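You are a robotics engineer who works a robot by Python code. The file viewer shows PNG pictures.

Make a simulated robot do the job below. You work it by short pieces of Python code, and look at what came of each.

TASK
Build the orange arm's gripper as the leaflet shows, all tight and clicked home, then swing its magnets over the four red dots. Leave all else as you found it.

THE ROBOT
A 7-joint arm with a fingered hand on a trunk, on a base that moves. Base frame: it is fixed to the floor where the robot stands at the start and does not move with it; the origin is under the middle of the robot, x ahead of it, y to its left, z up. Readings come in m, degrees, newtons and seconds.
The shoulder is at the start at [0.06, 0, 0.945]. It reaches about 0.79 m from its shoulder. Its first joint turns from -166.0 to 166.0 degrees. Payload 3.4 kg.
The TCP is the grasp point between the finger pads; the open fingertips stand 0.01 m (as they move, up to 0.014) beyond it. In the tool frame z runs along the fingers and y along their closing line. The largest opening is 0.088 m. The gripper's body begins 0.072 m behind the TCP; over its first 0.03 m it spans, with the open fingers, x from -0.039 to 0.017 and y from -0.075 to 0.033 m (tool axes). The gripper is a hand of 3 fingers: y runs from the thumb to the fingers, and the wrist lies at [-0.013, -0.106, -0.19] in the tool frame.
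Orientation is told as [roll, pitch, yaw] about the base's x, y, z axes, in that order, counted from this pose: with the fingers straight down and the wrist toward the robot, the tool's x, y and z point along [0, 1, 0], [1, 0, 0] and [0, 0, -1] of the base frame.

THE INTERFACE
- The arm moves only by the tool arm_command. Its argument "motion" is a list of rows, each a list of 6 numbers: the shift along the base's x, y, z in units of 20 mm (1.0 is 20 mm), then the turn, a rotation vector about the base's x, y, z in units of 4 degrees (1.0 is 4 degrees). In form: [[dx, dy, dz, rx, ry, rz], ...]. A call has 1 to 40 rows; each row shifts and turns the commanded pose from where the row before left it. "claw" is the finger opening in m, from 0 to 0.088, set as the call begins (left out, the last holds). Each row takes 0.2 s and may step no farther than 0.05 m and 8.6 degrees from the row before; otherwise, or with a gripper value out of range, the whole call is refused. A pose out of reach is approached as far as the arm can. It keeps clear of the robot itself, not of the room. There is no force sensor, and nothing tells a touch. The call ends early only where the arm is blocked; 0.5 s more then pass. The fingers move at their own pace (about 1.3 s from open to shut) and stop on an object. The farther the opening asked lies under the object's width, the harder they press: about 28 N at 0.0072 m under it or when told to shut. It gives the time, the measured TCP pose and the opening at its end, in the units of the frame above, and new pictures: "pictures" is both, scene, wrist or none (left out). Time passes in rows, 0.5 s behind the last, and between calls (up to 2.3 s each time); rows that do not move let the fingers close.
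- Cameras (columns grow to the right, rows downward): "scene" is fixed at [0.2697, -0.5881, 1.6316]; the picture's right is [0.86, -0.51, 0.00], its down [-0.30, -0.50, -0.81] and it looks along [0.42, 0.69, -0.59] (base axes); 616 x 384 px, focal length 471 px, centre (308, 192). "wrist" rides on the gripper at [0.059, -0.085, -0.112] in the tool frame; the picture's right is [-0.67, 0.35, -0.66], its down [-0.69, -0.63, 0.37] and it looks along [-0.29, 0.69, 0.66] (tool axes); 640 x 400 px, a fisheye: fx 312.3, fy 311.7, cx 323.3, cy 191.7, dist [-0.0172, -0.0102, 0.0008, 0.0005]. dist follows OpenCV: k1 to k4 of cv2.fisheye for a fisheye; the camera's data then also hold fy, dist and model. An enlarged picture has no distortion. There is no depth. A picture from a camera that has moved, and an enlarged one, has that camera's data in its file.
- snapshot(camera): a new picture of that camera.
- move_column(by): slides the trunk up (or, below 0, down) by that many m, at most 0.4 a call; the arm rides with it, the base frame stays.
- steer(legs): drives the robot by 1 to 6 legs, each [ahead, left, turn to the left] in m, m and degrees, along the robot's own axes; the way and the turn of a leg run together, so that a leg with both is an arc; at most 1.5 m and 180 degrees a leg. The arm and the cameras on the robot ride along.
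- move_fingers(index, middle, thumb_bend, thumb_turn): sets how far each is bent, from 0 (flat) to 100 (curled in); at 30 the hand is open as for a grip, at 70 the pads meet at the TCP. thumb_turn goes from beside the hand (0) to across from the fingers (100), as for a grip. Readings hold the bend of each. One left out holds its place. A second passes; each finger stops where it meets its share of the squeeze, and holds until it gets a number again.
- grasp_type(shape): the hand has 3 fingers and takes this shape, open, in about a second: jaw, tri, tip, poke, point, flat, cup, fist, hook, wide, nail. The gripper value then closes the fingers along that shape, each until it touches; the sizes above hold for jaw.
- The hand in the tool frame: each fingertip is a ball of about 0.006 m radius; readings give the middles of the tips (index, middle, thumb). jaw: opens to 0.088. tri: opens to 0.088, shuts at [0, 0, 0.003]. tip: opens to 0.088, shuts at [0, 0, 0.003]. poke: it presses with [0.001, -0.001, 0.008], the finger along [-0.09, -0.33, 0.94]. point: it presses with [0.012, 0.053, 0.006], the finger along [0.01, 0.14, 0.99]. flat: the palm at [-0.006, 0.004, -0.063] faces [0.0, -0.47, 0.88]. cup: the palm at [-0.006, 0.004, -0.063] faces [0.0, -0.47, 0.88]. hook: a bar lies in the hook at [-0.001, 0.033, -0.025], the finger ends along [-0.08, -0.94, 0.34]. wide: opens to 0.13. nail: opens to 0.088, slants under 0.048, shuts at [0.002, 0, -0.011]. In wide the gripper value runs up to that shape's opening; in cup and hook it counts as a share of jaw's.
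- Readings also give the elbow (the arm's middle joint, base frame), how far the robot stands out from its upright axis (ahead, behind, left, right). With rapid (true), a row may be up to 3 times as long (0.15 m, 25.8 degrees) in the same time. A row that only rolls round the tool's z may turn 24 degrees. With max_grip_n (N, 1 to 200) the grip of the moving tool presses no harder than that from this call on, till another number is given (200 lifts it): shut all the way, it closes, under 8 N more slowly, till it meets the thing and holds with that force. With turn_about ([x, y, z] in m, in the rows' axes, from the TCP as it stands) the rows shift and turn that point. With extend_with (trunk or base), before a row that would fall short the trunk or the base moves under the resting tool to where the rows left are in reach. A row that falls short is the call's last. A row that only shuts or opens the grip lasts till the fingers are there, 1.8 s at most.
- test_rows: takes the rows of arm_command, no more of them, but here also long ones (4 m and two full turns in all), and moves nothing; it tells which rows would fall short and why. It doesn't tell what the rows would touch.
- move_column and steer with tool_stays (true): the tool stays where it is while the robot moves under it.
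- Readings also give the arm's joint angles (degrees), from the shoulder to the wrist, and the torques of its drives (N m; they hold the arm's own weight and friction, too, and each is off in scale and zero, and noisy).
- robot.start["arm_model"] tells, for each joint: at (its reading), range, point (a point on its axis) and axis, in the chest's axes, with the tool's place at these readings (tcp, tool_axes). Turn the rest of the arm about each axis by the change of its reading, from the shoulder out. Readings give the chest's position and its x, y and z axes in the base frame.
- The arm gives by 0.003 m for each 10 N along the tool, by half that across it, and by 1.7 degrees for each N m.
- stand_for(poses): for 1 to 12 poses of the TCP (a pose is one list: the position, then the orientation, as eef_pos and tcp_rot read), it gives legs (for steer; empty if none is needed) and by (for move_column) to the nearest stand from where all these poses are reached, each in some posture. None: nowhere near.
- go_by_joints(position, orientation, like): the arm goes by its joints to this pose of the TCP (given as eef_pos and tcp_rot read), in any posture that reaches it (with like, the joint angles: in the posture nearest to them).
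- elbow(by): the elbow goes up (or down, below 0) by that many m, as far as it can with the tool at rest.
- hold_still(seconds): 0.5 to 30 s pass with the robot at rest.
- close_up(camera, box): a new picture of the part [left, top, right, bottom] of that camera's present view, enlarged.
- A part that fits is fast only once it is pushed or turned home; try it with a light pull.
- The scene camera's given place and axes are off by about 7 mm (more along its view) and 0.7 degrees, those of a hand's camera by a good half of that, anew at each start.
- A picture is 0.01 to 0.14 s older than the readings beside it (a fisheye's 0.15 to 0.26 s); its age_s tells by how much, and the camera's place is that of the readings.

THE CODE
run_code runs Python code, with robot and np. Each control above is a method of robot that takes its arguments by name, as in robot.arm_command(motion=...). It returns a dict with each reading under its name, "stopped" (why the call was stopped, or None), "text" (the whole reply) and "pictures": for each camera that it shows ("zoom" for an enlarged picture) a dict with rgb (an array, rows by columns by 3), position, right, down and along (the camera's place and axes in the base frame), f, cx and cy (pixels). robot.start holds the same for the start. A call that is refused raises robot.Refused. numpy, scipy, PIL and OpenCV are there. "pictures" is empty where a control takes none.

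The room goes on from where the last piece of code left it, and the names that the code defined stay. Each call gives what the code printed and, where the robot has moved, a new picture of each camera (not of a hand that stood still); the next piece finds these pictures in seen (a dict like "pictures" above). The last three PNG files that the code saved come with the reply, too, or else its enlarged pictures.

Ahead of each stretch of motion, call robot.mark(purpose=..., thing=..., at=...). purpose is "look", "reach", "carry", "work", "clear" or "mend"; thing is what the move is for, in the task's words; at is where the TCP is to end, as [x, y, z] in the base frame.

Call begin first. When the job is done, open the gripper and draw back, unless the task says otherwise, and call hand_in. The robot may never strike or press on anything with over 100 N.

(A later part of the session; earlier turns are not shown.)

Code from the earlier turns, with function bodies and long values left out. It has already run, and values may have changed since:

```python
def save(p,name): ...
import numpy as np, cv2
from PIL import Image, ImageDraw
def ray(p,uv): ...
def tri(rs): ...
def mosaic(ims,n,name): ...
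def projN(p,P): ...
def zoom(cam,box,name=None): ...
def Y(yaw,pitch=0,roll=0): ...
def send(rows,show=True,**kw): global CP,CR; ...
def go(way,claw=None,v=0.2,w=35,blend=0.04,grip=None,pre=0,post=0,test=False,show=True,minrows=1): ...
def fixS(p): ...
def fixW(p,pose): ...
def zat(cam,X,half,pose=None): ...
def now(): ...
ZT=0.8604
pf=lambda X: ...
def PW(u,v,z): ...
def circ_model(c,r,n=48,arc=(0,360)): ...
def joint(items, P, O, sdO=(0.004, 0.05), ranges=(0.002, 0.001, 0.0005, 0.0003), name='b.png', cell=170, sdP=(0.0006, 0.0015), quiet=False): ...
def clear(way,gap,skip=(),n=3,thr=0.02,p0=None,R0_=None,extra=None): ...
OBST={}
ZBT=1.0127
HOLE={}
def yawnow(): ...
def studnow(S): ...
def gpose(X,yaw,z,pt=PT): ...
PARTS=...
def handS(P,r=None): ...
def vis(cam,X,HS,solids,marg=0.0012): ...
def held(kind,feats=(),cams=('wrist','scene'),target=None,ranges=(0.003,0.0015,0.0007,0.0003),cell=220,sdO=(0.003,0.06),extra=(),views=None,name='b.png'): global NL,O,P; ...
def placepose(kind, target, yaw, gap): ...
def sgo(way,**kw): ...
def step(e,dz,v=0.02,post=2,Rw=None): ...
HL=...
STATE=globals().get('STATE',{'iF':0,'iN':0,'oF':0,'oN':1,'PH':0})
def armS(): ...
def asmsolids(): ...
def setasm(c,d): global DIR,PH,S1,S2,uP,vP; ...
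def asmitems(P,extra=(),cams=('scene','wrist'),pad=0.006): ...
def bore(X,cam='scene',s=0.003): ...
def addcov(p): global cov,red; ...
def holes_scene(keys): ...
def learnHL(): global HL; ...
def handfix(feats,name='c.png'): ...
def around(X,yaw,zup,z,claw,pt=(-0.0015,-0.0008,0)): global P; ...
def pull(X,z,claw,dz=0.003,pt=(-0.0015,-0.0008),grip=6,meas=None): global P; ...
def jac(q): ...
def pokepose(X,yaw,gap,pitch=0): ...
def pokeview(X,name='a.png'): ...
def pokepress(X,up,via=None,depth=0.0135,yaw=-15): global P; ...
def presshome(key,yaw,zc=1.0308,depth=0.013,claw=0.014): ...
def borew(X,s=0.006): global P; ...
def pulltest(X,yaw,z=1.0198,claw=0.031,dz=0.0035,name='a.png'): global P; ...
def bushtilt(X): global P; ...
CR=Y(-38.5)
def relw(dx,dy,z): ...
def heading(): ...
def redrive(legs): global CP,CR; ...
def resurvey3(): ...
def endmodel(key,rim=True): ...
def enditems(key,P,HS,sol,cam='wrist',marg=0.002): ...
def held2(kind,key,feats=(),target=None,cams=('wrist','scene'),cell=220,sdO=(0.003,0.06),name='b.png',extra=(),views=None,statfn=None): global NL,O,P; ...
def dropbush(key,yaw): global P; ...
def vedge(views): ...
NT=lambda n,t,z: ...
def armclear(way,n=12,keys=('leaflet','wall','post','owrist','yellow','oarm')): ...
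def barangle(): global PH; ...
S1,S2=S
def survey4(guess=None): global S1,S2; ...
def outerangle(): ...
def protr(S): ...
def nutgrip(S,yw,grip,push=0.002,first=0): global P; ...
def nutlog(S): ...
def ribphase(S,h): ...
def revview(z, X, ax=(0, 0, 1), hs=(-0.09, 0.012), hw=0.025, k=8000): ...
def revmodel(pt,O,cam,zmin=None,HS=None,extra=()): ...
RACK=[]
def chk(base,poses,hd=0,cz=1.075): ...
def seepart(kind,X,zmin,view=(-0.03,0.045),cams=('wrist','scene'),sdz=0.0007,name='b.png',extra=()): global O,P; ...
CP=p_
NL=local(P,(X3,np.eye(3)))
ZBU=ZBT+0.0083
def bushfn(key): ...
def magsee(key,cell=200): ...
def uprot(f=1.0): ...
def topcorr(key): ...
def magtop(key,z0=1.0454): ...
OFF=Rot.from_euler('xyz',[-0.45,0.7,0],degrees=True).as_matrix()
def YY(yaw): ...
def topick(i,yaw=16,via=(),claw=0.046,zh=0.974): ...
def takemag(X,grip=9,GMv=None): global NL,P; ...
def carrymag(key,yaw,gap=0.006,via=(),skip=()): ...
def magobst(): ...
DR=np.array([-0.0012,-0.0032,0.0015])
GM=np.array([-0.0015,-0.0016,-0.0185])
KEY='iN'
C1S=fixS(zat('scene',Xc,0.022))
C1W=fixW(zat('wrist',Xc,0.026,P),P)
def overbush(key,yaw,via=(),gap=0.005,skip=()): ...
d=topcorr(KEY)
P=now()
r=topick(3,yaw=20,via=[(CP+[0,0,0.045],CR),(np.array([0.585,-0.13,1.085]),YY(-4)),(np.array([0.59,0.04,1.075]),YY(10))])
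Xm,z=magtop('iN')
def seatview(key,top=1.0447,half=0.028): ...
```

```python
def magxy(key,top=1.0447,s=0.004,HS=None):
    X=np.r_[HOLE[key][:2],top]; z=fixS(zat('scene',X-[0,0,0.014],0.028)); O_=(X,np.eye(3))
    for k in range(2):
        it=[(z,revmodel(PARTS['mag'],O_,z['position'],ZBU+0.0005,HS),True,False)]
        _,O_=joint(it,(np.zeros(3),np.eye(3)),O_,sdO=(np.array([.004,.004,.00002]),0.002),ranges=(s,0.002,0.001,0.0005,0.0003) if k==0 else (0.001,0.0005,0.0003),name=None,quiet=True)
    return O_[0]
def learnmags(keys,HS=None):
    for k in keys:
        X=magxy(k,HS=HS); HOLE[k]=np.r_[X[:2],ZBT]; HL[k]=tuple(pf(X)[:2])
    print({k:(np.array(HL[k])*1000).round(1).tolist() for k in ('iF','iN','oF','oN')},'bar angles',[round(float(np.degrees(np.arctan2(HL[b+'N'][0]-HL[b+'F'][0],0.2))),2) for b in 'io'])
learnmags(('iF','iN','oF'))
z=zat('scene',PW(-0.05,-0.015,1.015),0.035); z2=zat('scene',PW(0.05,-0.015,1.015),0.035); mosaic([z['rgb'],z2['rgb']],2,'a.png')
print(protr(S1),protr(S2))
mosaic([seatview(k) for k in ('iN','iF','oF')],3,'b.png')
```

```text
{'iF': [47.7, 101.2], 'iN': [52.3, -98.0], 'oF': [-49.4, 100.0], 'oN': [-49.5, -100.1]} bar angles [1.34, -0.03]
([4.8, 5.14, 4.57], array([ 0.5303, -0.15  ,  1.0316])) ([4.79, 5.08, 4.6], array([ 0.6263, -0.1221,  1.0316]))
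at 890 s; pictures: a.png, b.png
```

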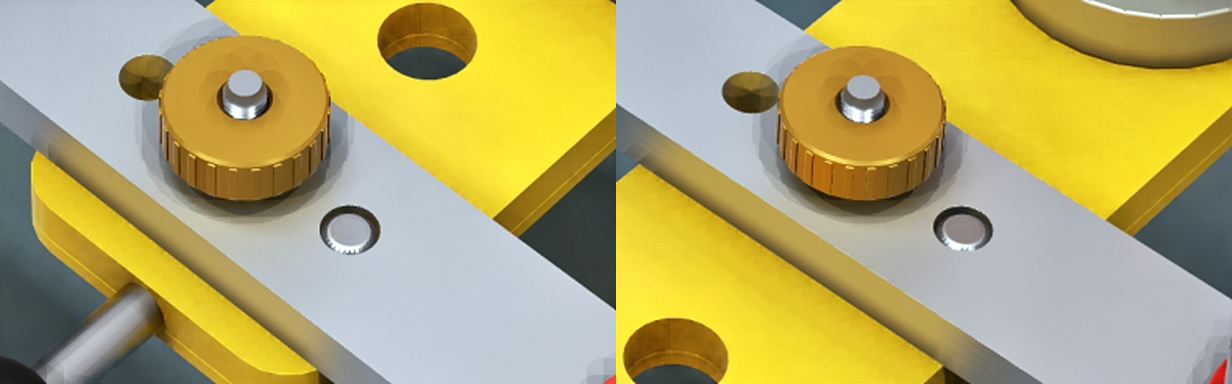

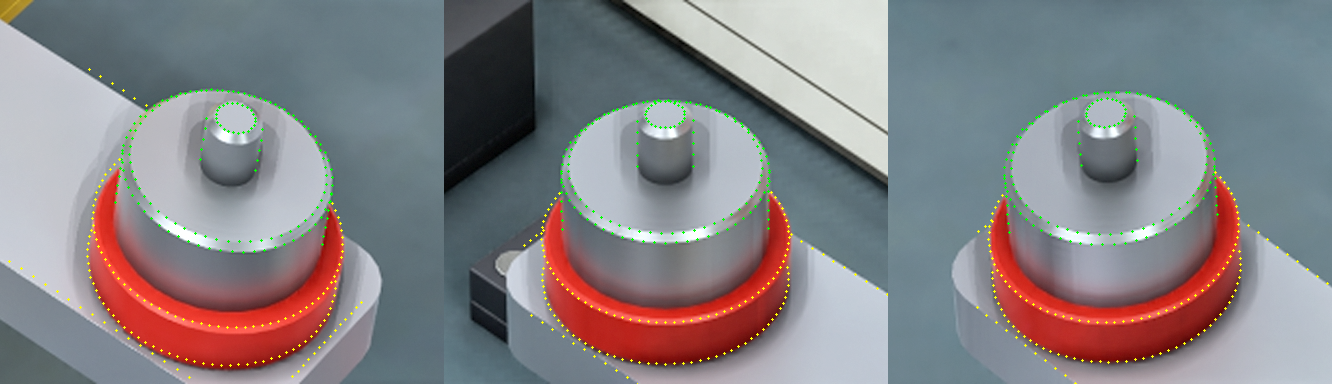

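```python
def endfit(key,name=None):
    X=HOLE[key].copy(); z=fixS(zat('scene',X+[0,0,0.003],0.03)); Q,T=endmodel(key,False)
    sol=[((np.r_[X[:2],ZBT],np.eye(3)),[(0.018,0,0.009)]+([(0.015,0.008,0.023)] if STATE[key]>1 else []),-0.001)]
    ok=vis(z['position'],Q,None,sol); Ql=Q-X
    _,A=joint([(z,(Ql[ok],T[ok]),True,False)],(np.zeros(3),np.eye(3)),(X,np.eye(3)),sdO=(np.array([.004,.004,.00002]),np.array([1e-4,1e-4,0.01])),ranges=(0.002,0.001,0.0005,0.0003),name='t1.png',cell=384,quiet=True)
    a0=np.degrees(np.arctan2(*(z['position']-X)[1::-1]))
    Qb,Tb=circ_model([0,0,0],0.018,60,(a0-80,a0+80))
    _,B=joint([(z,(Qb,Tb),True,False)],(np.zeros(3),np.eye(3)),(X,np.eye(3)),sdO=(np.array([.004,.004,.00002]),1e-4),ranges=(0.002,0.001,0.0005,0.0003),name='t2.png',cell=384,quiet=True)
    print(key,'bar end',(pf(A[0])*1000)[:2].round(1),'bush foot',(pf(B[0])*1000)[:2].round(1),'magnet',(pf(X)*1000)[:2].round(1))
    return np.array(Image.open('t1.png'))
mosaic([endfit(k) for k in ('iN','oN','iF','oF')],2,'a.png')
```

```text
iN bar end [ 51.2 -96.3] bush foot [ 51.8 -98.6] magnet [ 52.3 -98. ]
oN bar end [ -49.7 -100.1] bush foot [-49.4 -99.8] magnet [ -49.5 -100.1]
iF bar end [ 47.9 100.3] bush foot [ 47.8 100.8] magnet [ 47.7 101.2]
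oF bar end [-49.4  99.5] bush foot [-49.3  99.8] magnet [-49.4 100. ]
at 890 s; pictures: t1.png, t2.png, a.png
```

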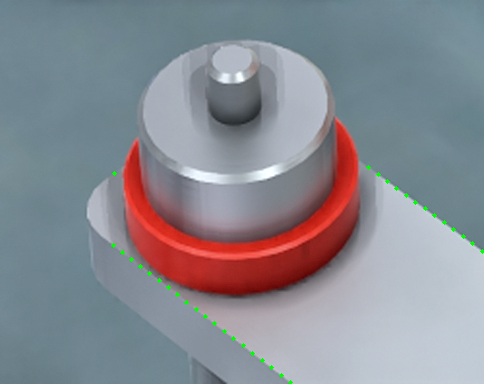

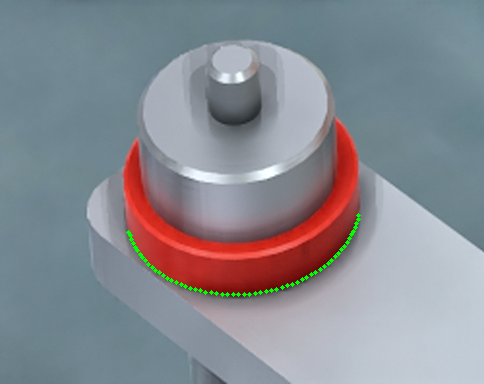

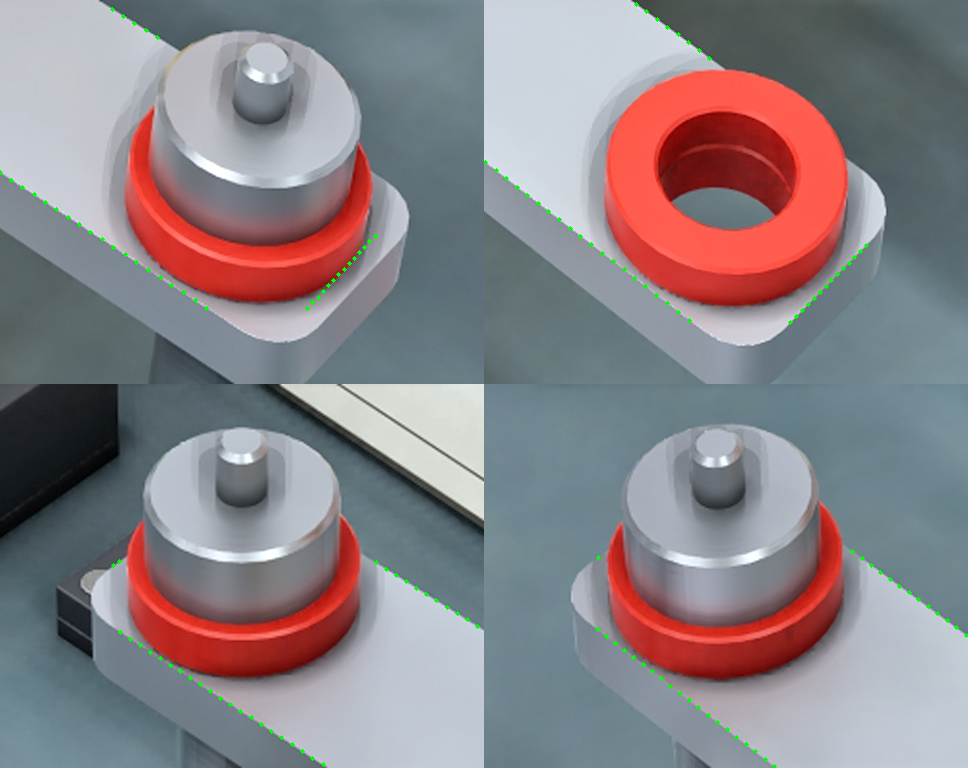

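```python
X=seepart('mag',RACK[3]+DR,0.893)
def takeat(X,GMv,grip,keep=0.3,n=4):
    global P,NL
    err=P[0]-CP; c=X-Y(yawnow())@GMv-(keep*err+(1-keep)*np.array([0.001,0.0002,0.0006]))
    r=sgo([np.r_[c[:2],CP[2]-0.007],c],v=0.06,blend=0.004,show=False)
    r=send([[0]*6]*n,claw=0.0,max_grip_n=grip,show=False); print(' grip',r['eef_pos'],r['fingertips'],r['finger_gap'])
    P=now(); NL=(GMv.copy(),P[1].T); return r
r=takeat(X,GM,12); assert 0.012<r['finger_gap']<0.034
del OBST['rack3']; KEY='oN'
robot.mark(purpose='carry',thing='magnet',at=np.r_[HOLE[KEY][:2],1.03].tolist())
r=sgo([CP+[0,0,0.036]],v=0.06,show=False)
NL=(GM.copy(),Y(0).T@np.eye(3))
r=overbush('oN',-14,via=[CP+[0,0,0.075],(np.array([0.575,0.07,1.15]),YY(8)),(np.array([0.555,-0.12,1.15]),YY(-6))],gap=0.007)
PARTS['mag'].update(zmin=ZBU+0.0005)
e=magsee(KEY); print(r['tcp_rot'],r['fingertips'])
```

```text
joint dP [0.05 0.43 0.26] dO [-0.19 -0.27  0.26] [-0.1 -0.1  0. ] res [0.2, 0.08]
 part [0.6279 0.2263 0.9657] vs guess [-0.1  0.2  1.5] in tool [ 2.3 -1.9  8.2] err [ 2.4 -3.3 -0.1]
 grip [0.6284, 0.2285, 0.9477] [[0.0058, 0.0176, 0.003], [-0.0096, 0.0168, 0.0034], [0.0001, -0.0192, 0.0026]] 0.0221
oN bore vs model [-0.2 -0.1  8.3]
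clearance: [('topoN', 5, 'held', 0.99), ('barOut', 14, 'held', 0.99), ('topiF', 29, 'held', 0.58), ('rack4', 30, 'held', 0.0), ('nuts', 35, 'held', 0.81), ('studs', 35, 'held', 0.79)]
arm clearance {} q end [-75. -70. -64. 101. -76.  76.  19.] elbow [ 0.168 -0.226  1.178]
 joint dP [-0.01 -0.01 -0.02] dO [ 0.03 -0.04 -0.01] [ 0.  0. -0.] res [0.09, 0.08, 0.06, 0.03, 0.04, 0.04, 0.04, 0.02]
 pre [ 0.3 -0.1  0.1] top [ 0.5573 -0.2485  1.126 ] tilt [-0.4 -1. ] in tool [ -3.1  -1.2 -17.5] err [-0.1 -1.1 -0. ]
 bottom rel target mm [-0.36 -0.64  5.02]
[-0.1, -0.1, -14.0] [[0.0057, 0.0161, 0.0026], [-0.0101, 0.0174, 0.0041], [0.0001, -0.0192, 0.0026]]
at 900 s; pictures: scene, wrist, b.png
```

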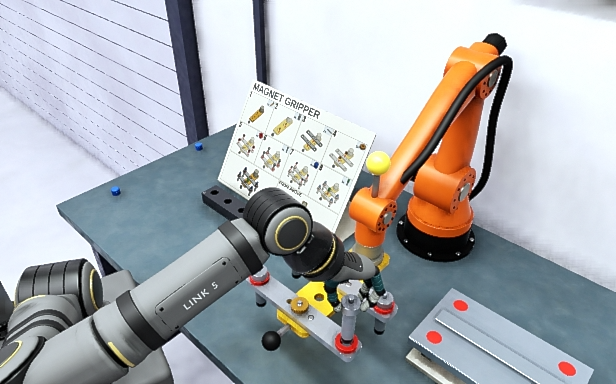

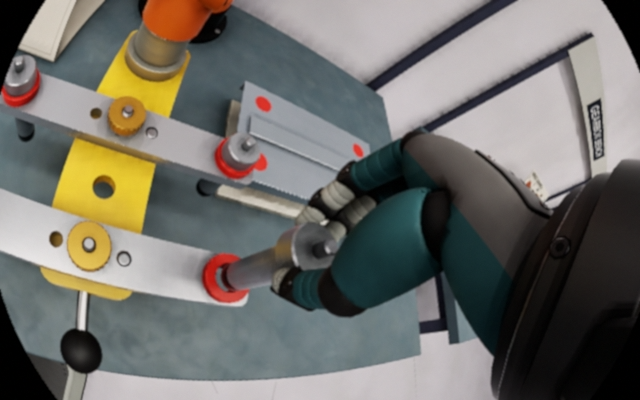

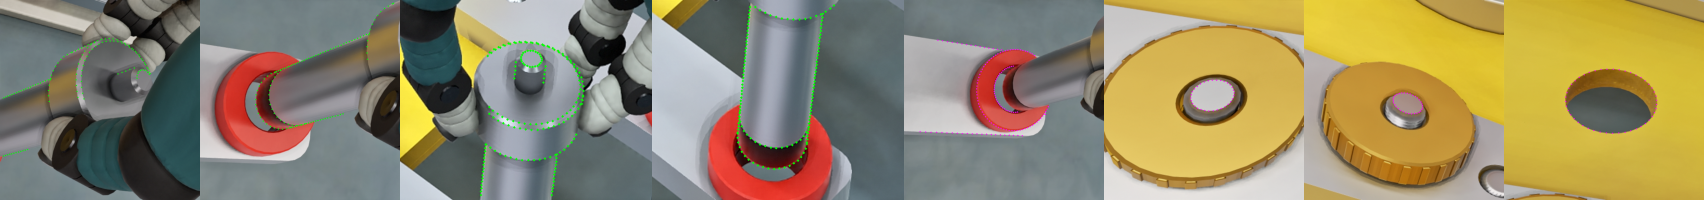

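```python
DW2=fixW(zoom('wrist',(230,70,390,230)),P)
r=step(e*0.6,-(e[2]-0.0008),v=0.015,Rw=uprot(0.8))
e=magsee(KEY)
```

```text
t 901.6 [0.5597, -0.2436, 1.1043] err [-0.3 -0.5  0. ] [[0.0057, 0.0161, 0.0026], [-0.0088, 0.0166, 0.0026], [0.0002, -0.0191, 0.0015]] None
 joint dP [-0.03 -0.01  0.  ] dO [-0.06  0.04  0.07] [-0.1 -0.  -0. ] res [0.08, 0.11, 0.06, 0.03, 0.04, 0.04, 0.04, 0.03]
 pre [ 1.2  0.8 -0.2] top [ 0.5592 -0.2449  1.123 ] tilt [0.  1.6] in tool [ -2.2  -1.7 -18.2] err [ 1.3 -0.4  0.5]
 bottom rel target mm [ 0.7  -1.54  2.03]
at 902 s; pictures: scene, wrist, b.png
```

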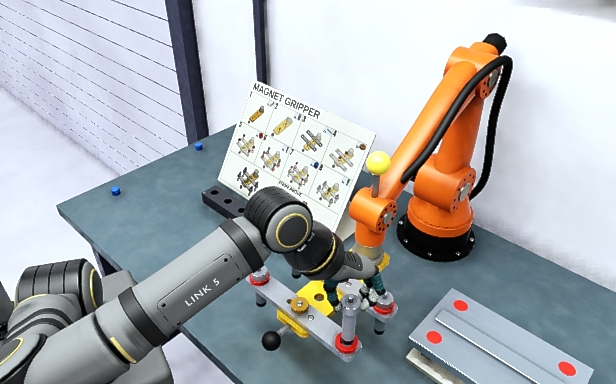

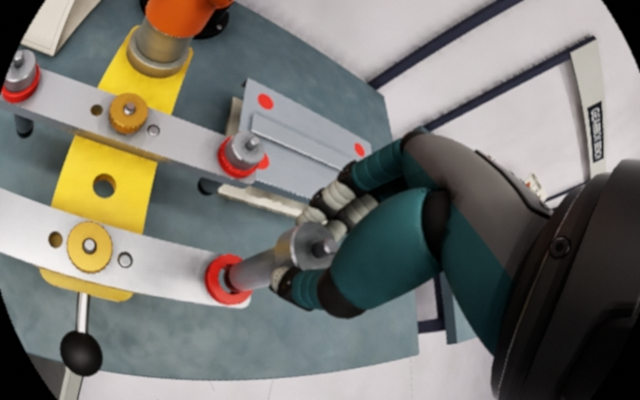

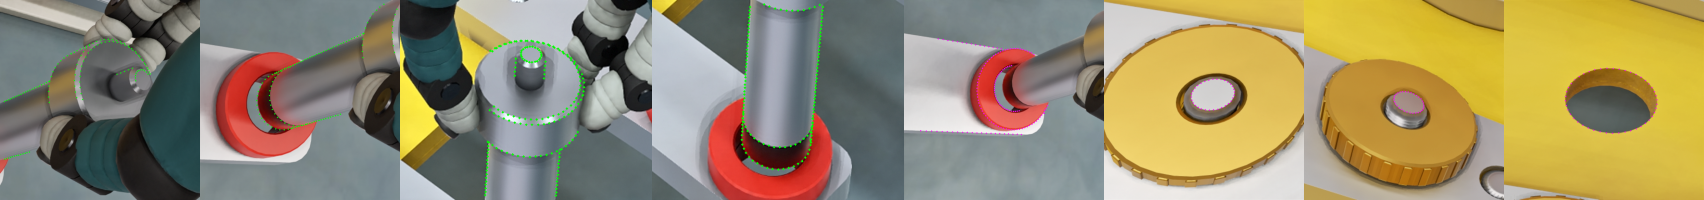

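```python
r=step(e*0.75,-0.0012,v=0.01,Rw=uprot(0.6))
e=magsee(KEY)
```

```text
t 902.8 [0.5596, -0.2439, 1.1032] err [ 0.2 -0.6  0.1] [[0.0057, 0.0161, 0.0026], [-0.0102, 0.0157, 0.0031], [0.0, -0.0188, 0.0017]] None
 joint dP [ 0.01 -0.02 -0.01] dO [-0.04  0.04  0.06] [-0. -0. -0.] res [0.09, 0.12, 0.06, 0.05, 0.04, 0.04, 0.04, 0.03]
 pre [0.6 0.4 0.6] top [ 0.5589 -0.2459  1.1215] tilt [-0.1  0.1] in tool [ -2.8  -1.7 -18.1] err [ 1.7 -0.3  0.2]
 bottom rel target mm [ 0.7  -0.14  0.48]
at 903 s; pictures: scene, wrist, b.png
```

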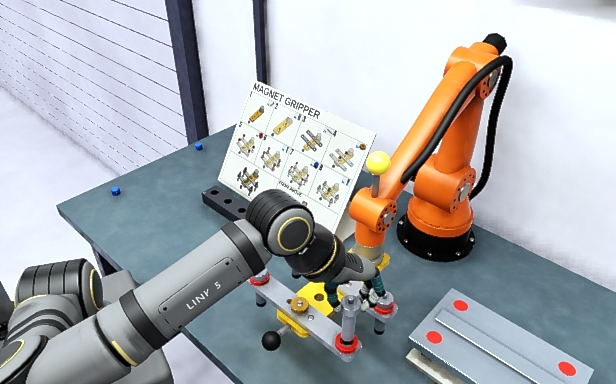

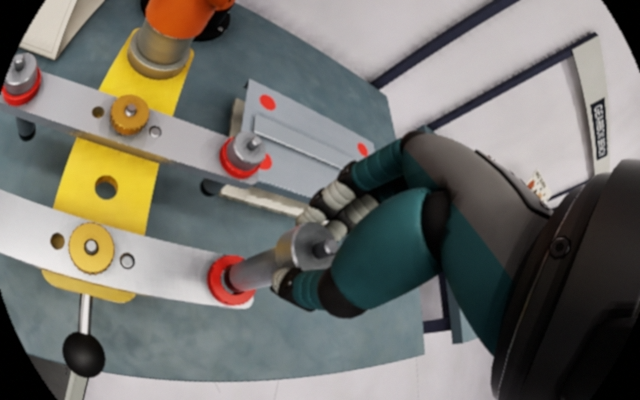

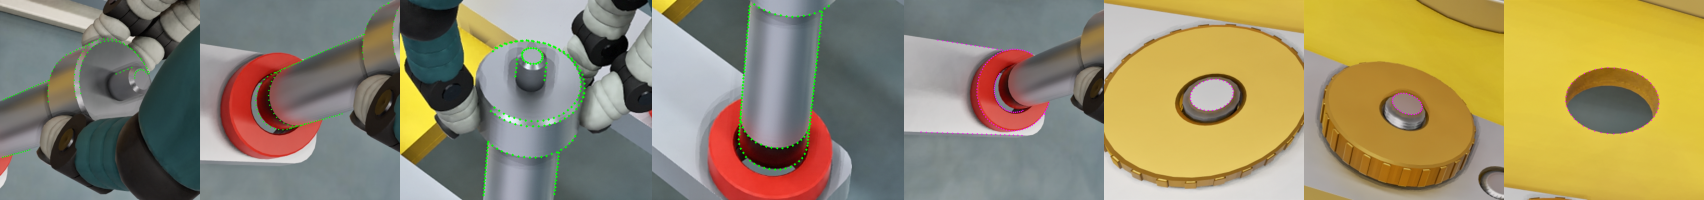

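```python
r=go([CP+[-e[0]*0.9,-e[1]*0.9,-0.0006],CP+[-e[0]*0.9,-e[1]*0.9,-0.010]],v=0.015,blend=0.0005,post=1,show=False); print(r['eef_pos'],r['fingertips'])
e=magsee(KEY); print(topcorr(KEY))
```

```text
[0.5581, -0.2421, 1.0934] [[0.0052, 0.0102, 0.0034], [-0.0093, 0.015, 0.0033], [0.0001, -0.0143, 0.0016]]
 joint dP [-0.    0.02  0.04] dO [-0.2  -0.54 -0.95] [ 0.4 -0.2  0. ] res [0.05, 0.08, 0.2, 0.03, 0.1, 0.06, 0.08, 0.07]
 pre [1.3 0.1 1. ] top [ 0.5568 -0.2493  1.1105] tilt [-0.7 -2.4] in tool [ -7.6  -1.  -15.6] err [0.6 1.  1.8]
 bottom rel target mm [ -0.36   0.88 -10.39]
[-0.0017 -0.0033]
at 904 s; pictures: scene, wrist, b.png
```

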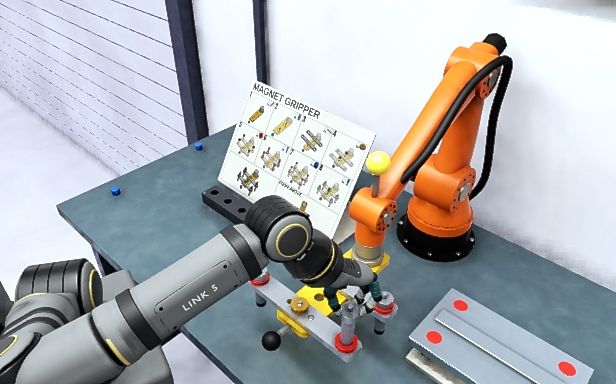

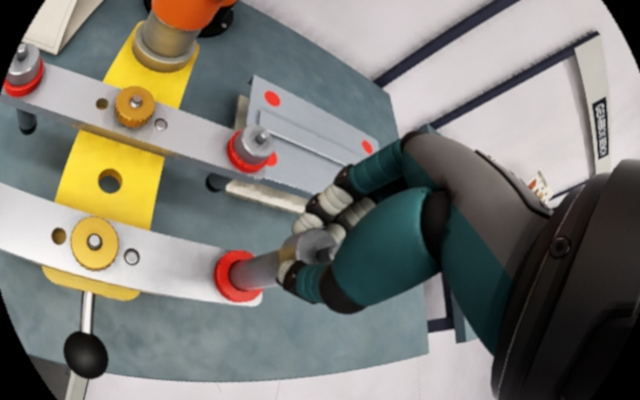

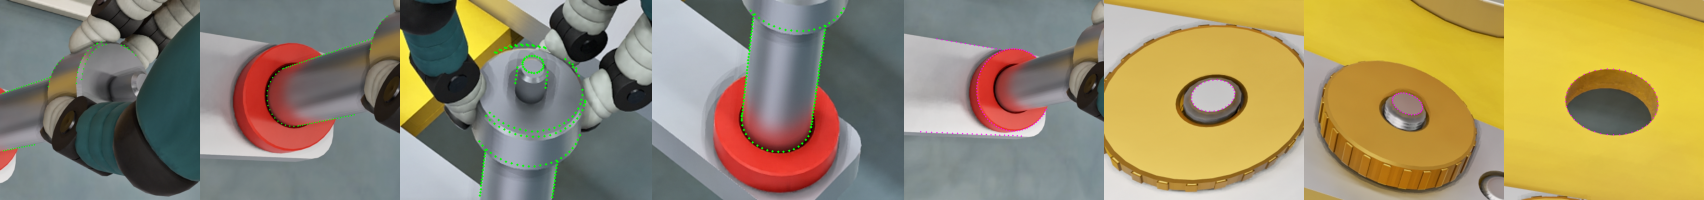

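```python
e=magsee(KEY); e=magsee(KEY,cell=240); print(topcorr(KEY))
```

```text
joint dP [0.02 0.03 0.08] dO [-0.04 -0.01  0.04] [ 0. -0.  0.] res [0.15, 0.09, 0.05, 0.02, 0.11, 0.07, 0.09, 0.07]
 pre [1.3 0.1 0.9] top [ 0.5564 -0.2498  1.1096] tilt [-1.1 -2.8] in tool [ -8.1  -1.1 -14.7] err [0.5 1.  1.7]
 bottom rel target mm [ -0.19   1.16 -11.29]
 joint dP [0.04 0.03 0.04] dO [ 0.01  0.01 -0.02] [0. 0. 0.] res [0.15, 0.09, 0.05, 0.02, 0.1, 0.07, 0.09, 0.07]
 pre [1.3 0.1 1. ] top [ 0.5564 -0.2498  1.1096] tilt [-1.1 -2.8] in tool [ -8.1  -1.1 -14.7] err [0.5 0.9 1.8]
 bottom rel target mm [ -0.19   1.17 -11.29]
[-0.002  -0.0037]
at 904 s; pictures: none, as the robot has not moved
```

```python
d=topcorr(KEY)*0.9
r=sgo([CP+[-d[0],-d[1],-0.003],CP+[-d[0],-d[1],-0.035]],v=0.035,blend=0.002,post=1,show=False); print(r['eef_pos'],r['fingertips'],r['joint torques'])
PARTS['mag']['views']=[(-0.03,0.035)]
e=magsee(KEY,cell=220); print(topcorr(KEY)); print(((studnow(S1)-S1)*1000).round(1))
```

```text
[0.5617, -0.2372, 1.0584] [[0.004, 0.0041, 0.0031], [-0.009, 0.0013, 0.0019], [-0.0008, -0.0012, 0.0011]] [-0.19, 6.98, 5.52, -2.3, -0.1, -0.41, 0.0]
 joint dP [-0.01 -0.01 -0.02] dO [-0.36 -0.19  0.31] [ 0.5 -0.6 -0. ] res [0.21, 0.28, 0.11, 0.03, 0.03, 0.02]
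 pre [ 0.3 -0.9 -0.5] top [ 0.5577 -0.2465  1.0768] tilt [-1.  -5.1] in tool [ -8.2  -2.3 -18.4] err [1.1 0.8 0.2]
 bottom rel target mm [  0.96   8.48 -43.77]
[-0.0008 -0.0004]
[ 0.1 -0.1  0. ]
at 907 s; pictures: scene, wrist, b.png
```

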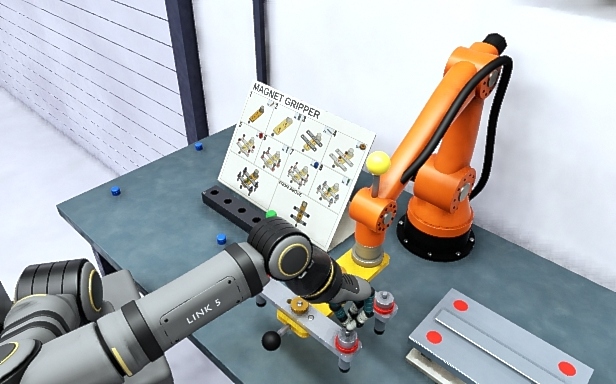

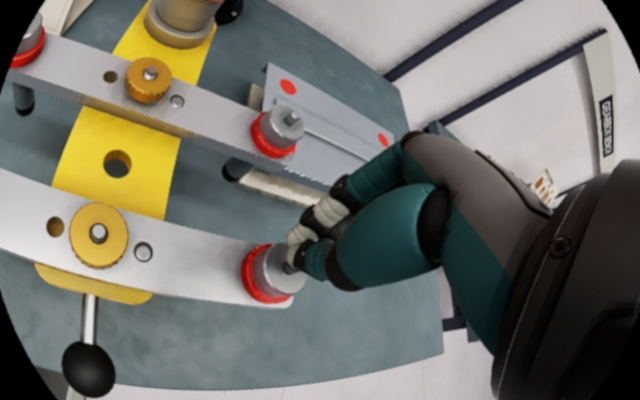

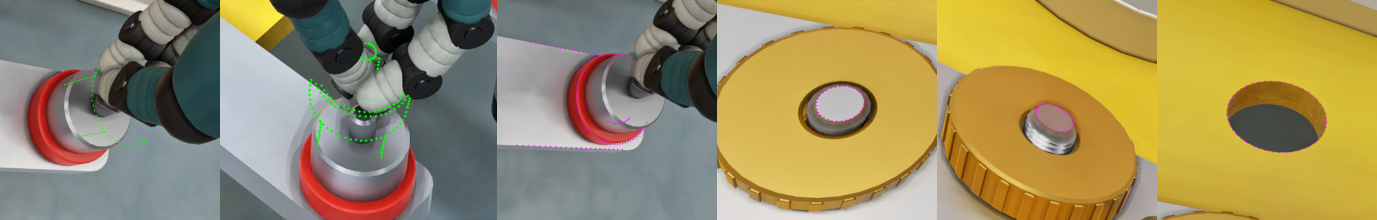

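```python
STATE['oN']=2
Xt,res=tri([ray(C1S,(230+116,170)),ray(C1W,np.array([622-384,188])*640/384)]); print(Xt,res)
mosaic([revview(z,Xt,hs=(-0.032,0.014),hw=0.018,k=14000) for z in (C1S,C1W)],2,'a.png')
print(C1S['position'],C1W['position'])
```

```text
[0.5334 0.2291 0.8787] [0.0010942890989161722, 0.0010942890989162027]
[ 0.2679 -0.5952  1.6439] [0.4357 0.203  1.2661]
at 907 s; pictures: a.png
```

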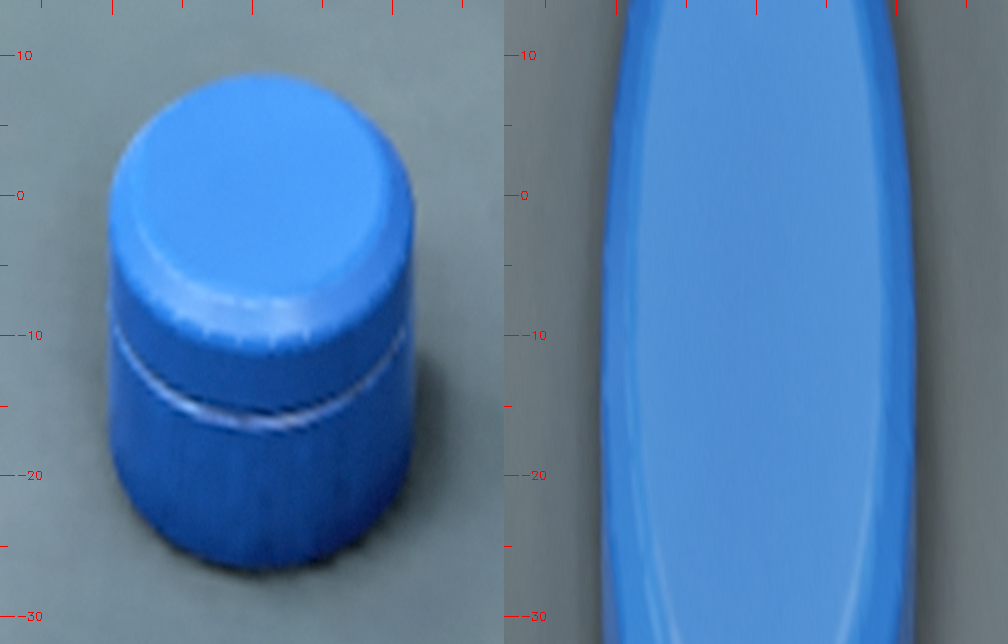

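```python
HC=0.018
PARTS['cap']=dict(cyl=[(0.011,-0.0178,-0.002)],circ=[(0.009,0),(0.011,-0.002),(0.011,-0.0072),(0.011,-0.0178)],bot=HC,mid=-0.009,half=0.022,zmin=None)
CAPX={1:np.array([0.5334,0.2291,ZT+HC])}
GC=np.array([-0.0015,-0.0014,-0.0045])
def tocap(i,yaw,via=(),claw=0.038,zh=0.893,v=0.22):
    c,R=gpose(CAPX[i],yaw,zh); R=YY(yaw)
    way=list(via)+[(np.r_[c[:2],zh+0.03],R),(c,R)]
    clear(way,claw,skip=('dowel',),thr=0.03); armclear(way)
    robot.mark(purpose='reach',thing='cap',at=np.r_[c[:2],0.874].tolist())
    return sgo(way,claw=claw,v=v,w=40,blend=0.03,post=2,show=False)
r=tocap(1,12,via=[(CP+[0,0.002,0.03],CR),(np.array([0.548,-0.02,1.085]),YY(0)),(np.array([0.54,0.17,0.99]),YY(9))])
X=seepart('cap',CAPX[1],None,view=(-0.009,0.022))
survey4(); learnmags(('iF','iN','oF','oN'),HS=np.vstack([handS(P),armS()]))
mosaic([seatview(k) for k in ('iF','oF','iN','oN')],4,'a.png')
```

```text
clearance: [('cap1', 6, 'thumb', 0.99), ('topoN', 13, 'thumb', 0.0), ('topiF', 25, 'middle', 0.44), ('rack', 25, 'index', 0.99)]
arm clearance {} q end [-154.  -34. -112.  132. -100.   41.  104.] elbow [ 0.353 -0.025  1.287]
 joint dP [-0.2  -0.03 -0.19] dO [-0.03 -0.01  0.01] [-0.1 -0.  -0. ] res [0.06, 0.17]
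 part [0.5343 0.2301 0.8785] vs guess [0.9 1.  0.1] in tool [-2.4 -1.2 14. ] err [ 1.3  1.7 -0.5]
 PH [ 0.5783 -0.1361] DIR 16.23 len 99.9 moved [ 0.  -0.1]
{'iF': [47.7, 101.2], 'iN': [52.3, -98.0], 'oF': [-49.4, 100.0], 'oN': [-48.3, -99.5]} bar angles [1.32, 0.33]
at 911 s; pictures: scene, wrist, b.png, a.png
```

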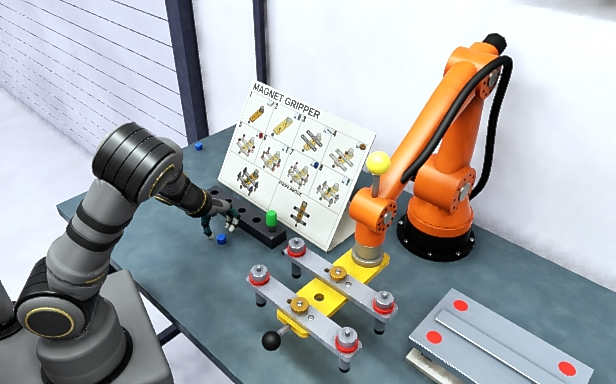

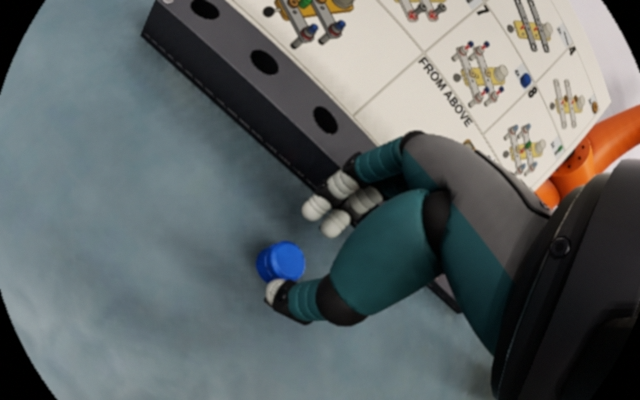

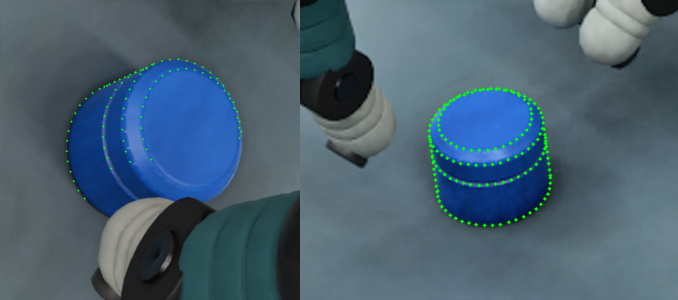

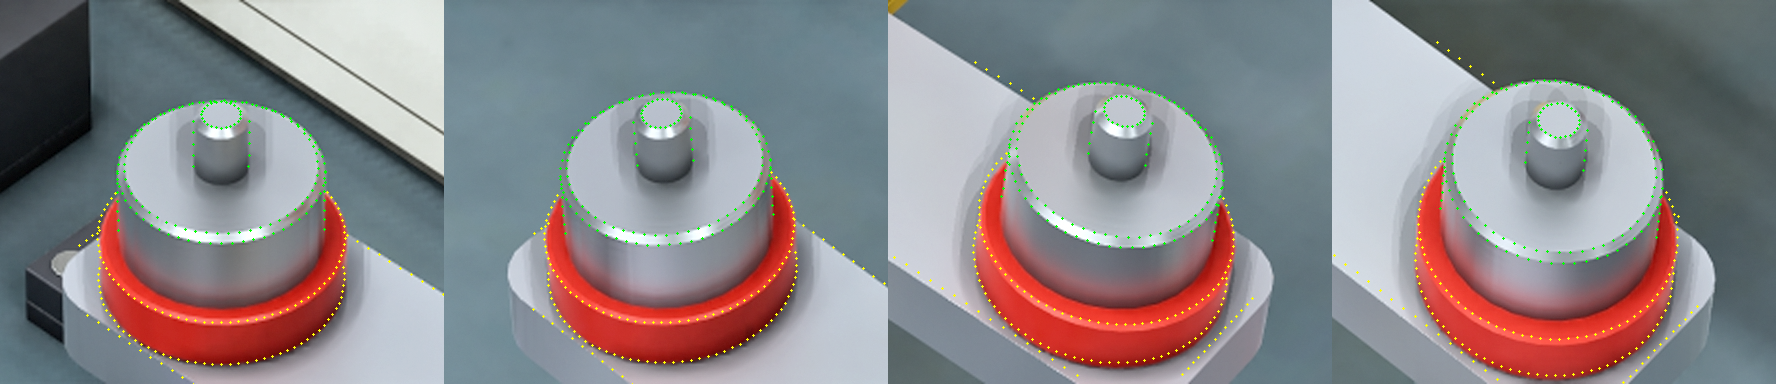

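```python
ZMT=1.0450; KIND='cap'
def magfn(key):
    def f(P,HS,sol):
        X=np.r_[HOLE[key][:2],ZMT]; z=fixW(zat('wrist',X-[0,0,0.012],0.034,P),P); O_=(X,np.eye(3))
        pt=dict(cyl=[(0.004,-0.010,-0.0012),(0.015,-0.024,-0.011)],circ=[(0.0028,0),(0.004,-0.010),(0.014,-0.010),(0.015,-0.011),(0.015,-0.024)])
        Q,T=revmodel(pt,O_,z['position'],None,None); Q=Q+X
        ok=vis(z['position'],Q,HS,sol[:1],0.002); uv=projN(z,Q); H,W=z['rgb'].shape[:2]; ok&=(uv[:,0]>8)&(uv[:,0]<W-8)&(uv[:,1]>8)&(uv[:,1]<H-8)
        return [(z,(Q[ok],T[ok]),False,True)]
    return f
def capsee(key,cell=260):
    X=np.r_[HOLE[key][:2],ZMT]
    return held2('cap',key,target=X,statfn=magfn(key),sdO=(0.003,0.06),cell=cell)
def overstub(key,yaw,via=(),gap=0.005,v=0.2):
    X=magxy(key,ZMT,HS=np.vstack([handS(P),armS()])); print(key,'magnet vs model',((X-HOLE[key])*1000)[:2].round(1)); HOLE[key]=np.r_[X[:2],ZBT]
    c,R=placepose('cap',X,yaw,gap); c=c-[0,0,0.0005]; R=OFF@R
    way=list(via)+[(c+[0,0,0.02],R),(c+[0,0,0.01],R),(c,R)]
    clear(way,0.022,extra=np.array([np.r_[NL[0]+[0,0,0.008],0.012]]),skip=('dowel','cap1','cap2','cap3','cap4'),thr=0.025); armclear(way)
    robot.mark(purpose='carry',thing='cap',at=np.r_[c[:2],1.049].tolist())
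    return sgo(way,v=v,w=35,blend=0.025,post=2,show=False)
r=takeat(X,GC,7); assert 0.008<r['finger_gap']<0.026
PARTS['cap']['zmin']=None
bot=held('cap',cell=300)
```

```text
grip [0.5368, 0.231, 0.874] [[0.0049, 0.0126, 0.0029], [-0.0101, 0.0099, 0.0028], [0.0, -0.0158, 0.0026]] 0.0145
 joint dP [-0.32 -0.   -0.19] dO [-0.59  0.22  0.15] [-1.3 -2.6  1.2] res [0.09, 0.1]
 top [0.5346 0.2304 0.8791] tilt deg [-2.1  1.9] in tool [-0.  -1.4 -5. ] err [ 1.7 -0.5  0.3]
at 915 s; pictures: scene, wrist, b.png
```

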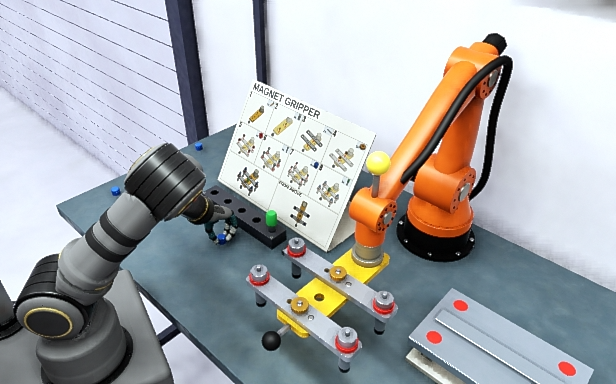

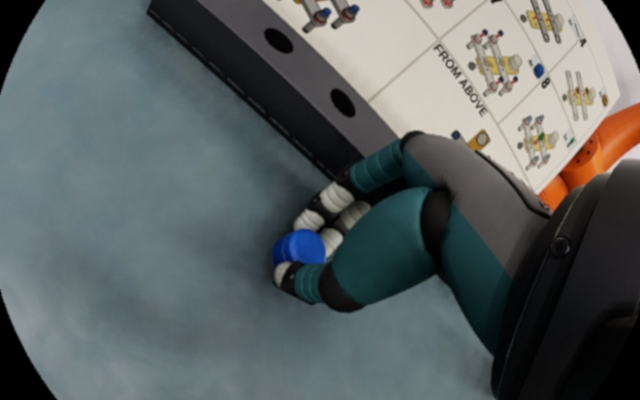

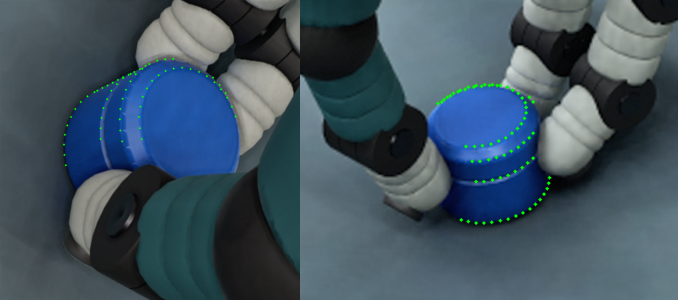

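```python
KEY='iN'; OBST.pop('cap1',None)
NL=(NL[0],Y(0).T@np.eye(3))
r=overstub(KEY,-14,via=[CP+[0,0,0.05],(np.array([0.548,0.11,1.07]),YY(6)),(np.array([0.565,-0.04,1.10]),YY(-3)),(np.array([0.60,-0.17,1.095]),YY(-11))],gap=0.007)
print(r['fingertips'],r['tcp_rot']); e=capsee(KEY,cell=330)
```

```text
iN magnet vs model [-0.1 -0.1]
clearance: [('topiN', 4, 'held', 0.99)]
arm clearance {} q end [-94. -69. -77.  91. -84.  69.  25.] elbow [ 0.25  -0.223  1.179]
[[0.005, 0.0117, 0.0033], [-0.0101, 0.0099, 0.0028], [0.0005, -0.0156, 0.0028]] [-0.1, -0.1, -14.0]
 joint dP [ 0.03 -0.03 -0.08] dO [-0.04  0.03  0.06] [-0.2  0.2 -0.1] res [0.07, 0.12, 0.03]
 pre [ 0.1  0.5 -0.5] top [ 0.6574 -0.2159  1.0703] tilt [1.8 5.6] in tool [ 0.6 -1.2 -6.4] err [ 2.4 -1.  -0.6]
 bottom rel target mm [ 1.11 -1.89  7.35]
at 919 s; pictures: scene, wrist, b.png
```

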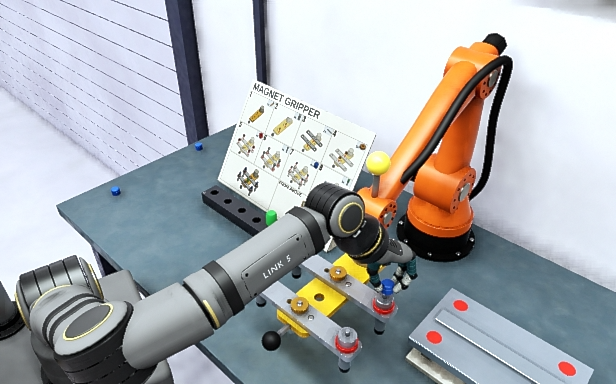

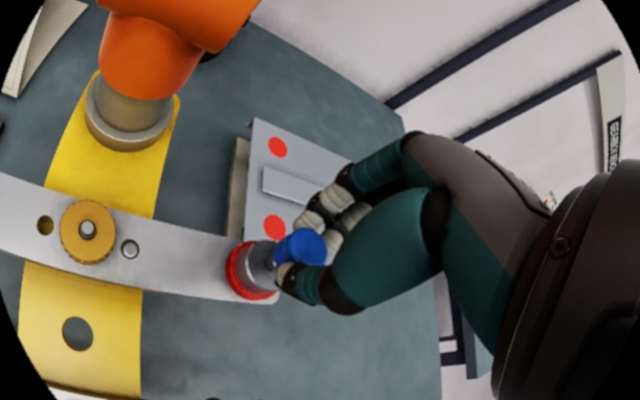

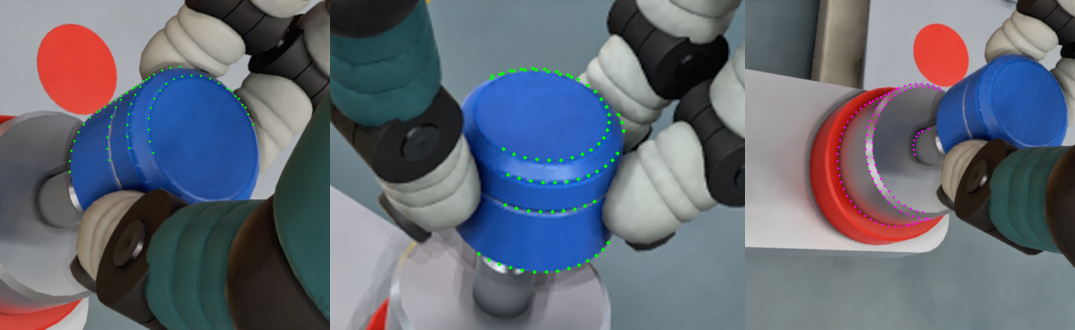

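```python
_handS=globals().get('_handS',handS); SHR=0.0
def handS(P,r=None):
    S=_handS(P,r); S[:,3]-=SHR; return S
SHR=0.0028
e=capsee(KEY,cell=420); e=capsee(KEY,cell=420); Image.open('b.png').save('a.png')
```

```text
joint dP [ 0. -0. -0.] dO [ 0.04 -0.02 -0.04] [-0.  -0.4 -3.1] res [0.07, 0.11, 0.04]
 pre [ 0.1  0.5 -0.5] top [ 0.6575 -0.2159  1.0701] tilt [1.8 5.5] in tool [ 0.5 -1.  -6.2] err [ 2.4 -0.9 -0.5]
 bottom rel target mm [ 1.23 -1.89  7.16]
 joint dP [ 0.02 -0.02 -0.06] dO [ 0.02 -0.01 -0.04] [-0.1 -0.3 -3.2] res [0.06, 0.11, 0.03]
 pre [ 0.1  0.5 -0.5] top [ 0.6575 -0.2159  1.0701] tilt [1.8 5.5] in tool [ 0.5 -1.  -6.1] err [ 2.4 -0.9 -0.5]
 bottom rel target mm [ 1.23 -1.89  7.17]
at 919 s; pictures: b.png, a.png
```

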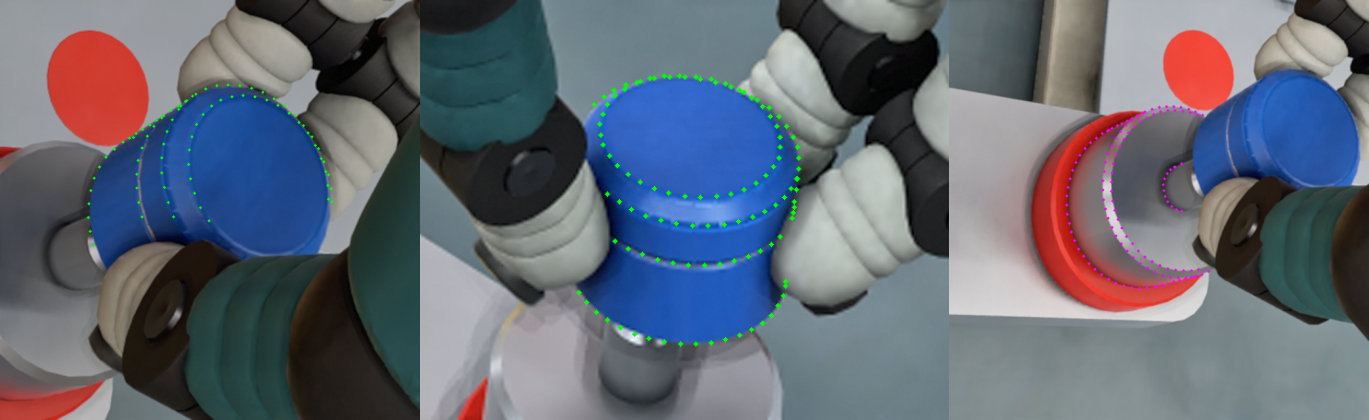

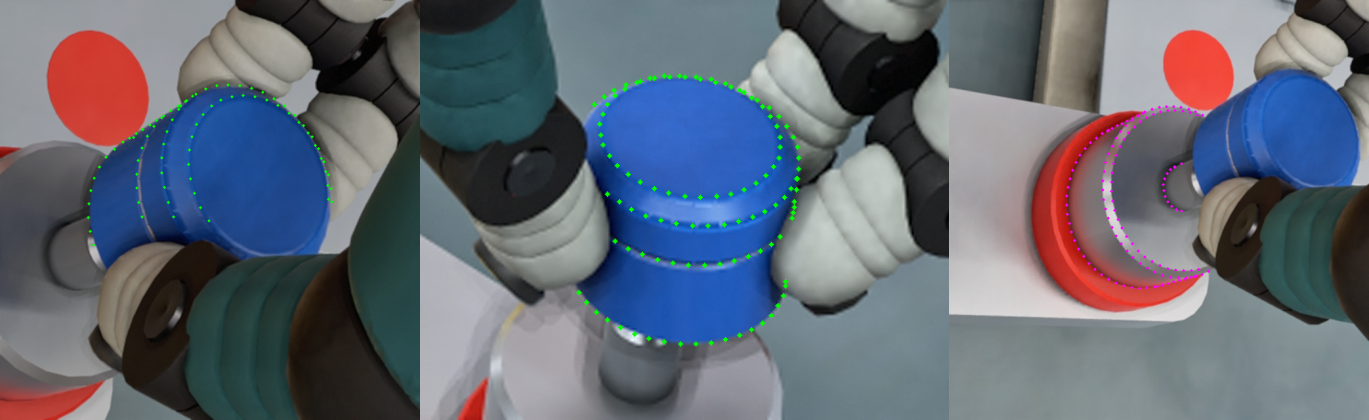

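```python
r=step(e*0.85,-(e[2]-0.0015),v=0.02,Rw=uprot(0.95))
e=capsee(KEY)
```

```text
t 921.4 [0.6556, -0.2165, 1.0591] err [ 1.  -1.3  0.2] [[0.005, 0.0117, 0.0033], [-0.0101, 0.0099, 0.0028], [0.0012, -0.0164, 0.0017]] None
 joint dP [-0.03 -0.01  0.02] dO [0.02 0.02 0.05] [-0.1  0.3 -2.1] res [0.06, 0.13, 0.04]
 pre [0.7 1.2 0.1] top [ 0.6553 -0.2149  1.0645] tilt [0.3 0.7] in tool [ 0.7 -0.7 -5.6] err [ 1.3 -0.   0.1]
 bottom rel target mm [-0.52  0.65  1.54]
at 921 s; pictures: scene, wrist, b.png
```

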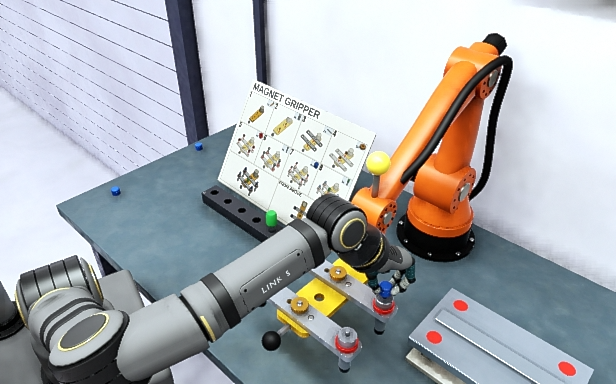

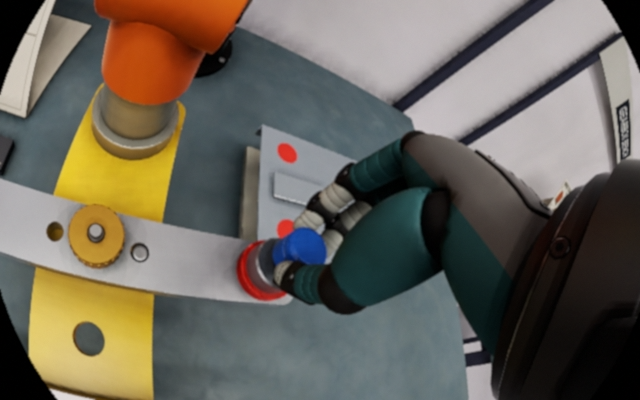

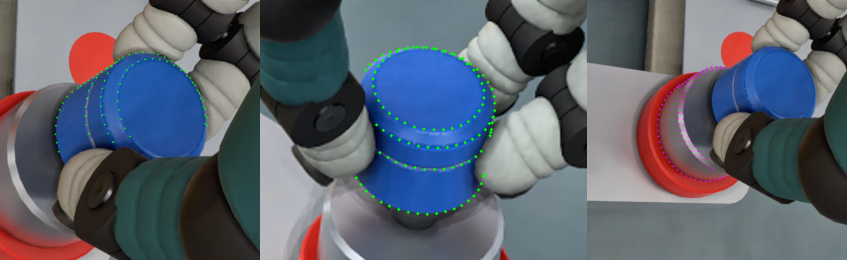

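```python
r=go([CP+[-e[0]*0.7,-e[1]*0.7,-0.001],CP+[-e[0]*0.7,-e[1]*0.7,-0.0075]],v=0.012,blend=0.0005,post=2,show=False); print(r['eef_pos'],r['fingertips'],r['joint torques'])
e=capsee(KEY)
```

```text
[0.6547, -0.2174, 1.0505] [[0.005, 0.0117, 0.0033], [-0.0088, 0.0103, 0.0024], [0.0012, -0.0164, 0.0017]] [-0.32, 8.16, 5.69, -1.47, 0.13, -0.38, 0.02]
 joint dP [ 0.   -0.02 -0.03] dO [-0.04 -0.02  0.01] [ 0.2  0.2 -0.1] res [0.07, 0.11, 0.05]
 pre [1.3 0.9 0.3] top [ 0.6556 -0.2154  1.0574] tilt [ 0.3 -0.3] in tool [ 0.7 -0.9 -6. ] err [ 1.5 -0.1 -0.1]
 bottom rel target mm [-0.23  0.42 -5.64]
at 923 s; pictures: scene, wrist, b.png
```

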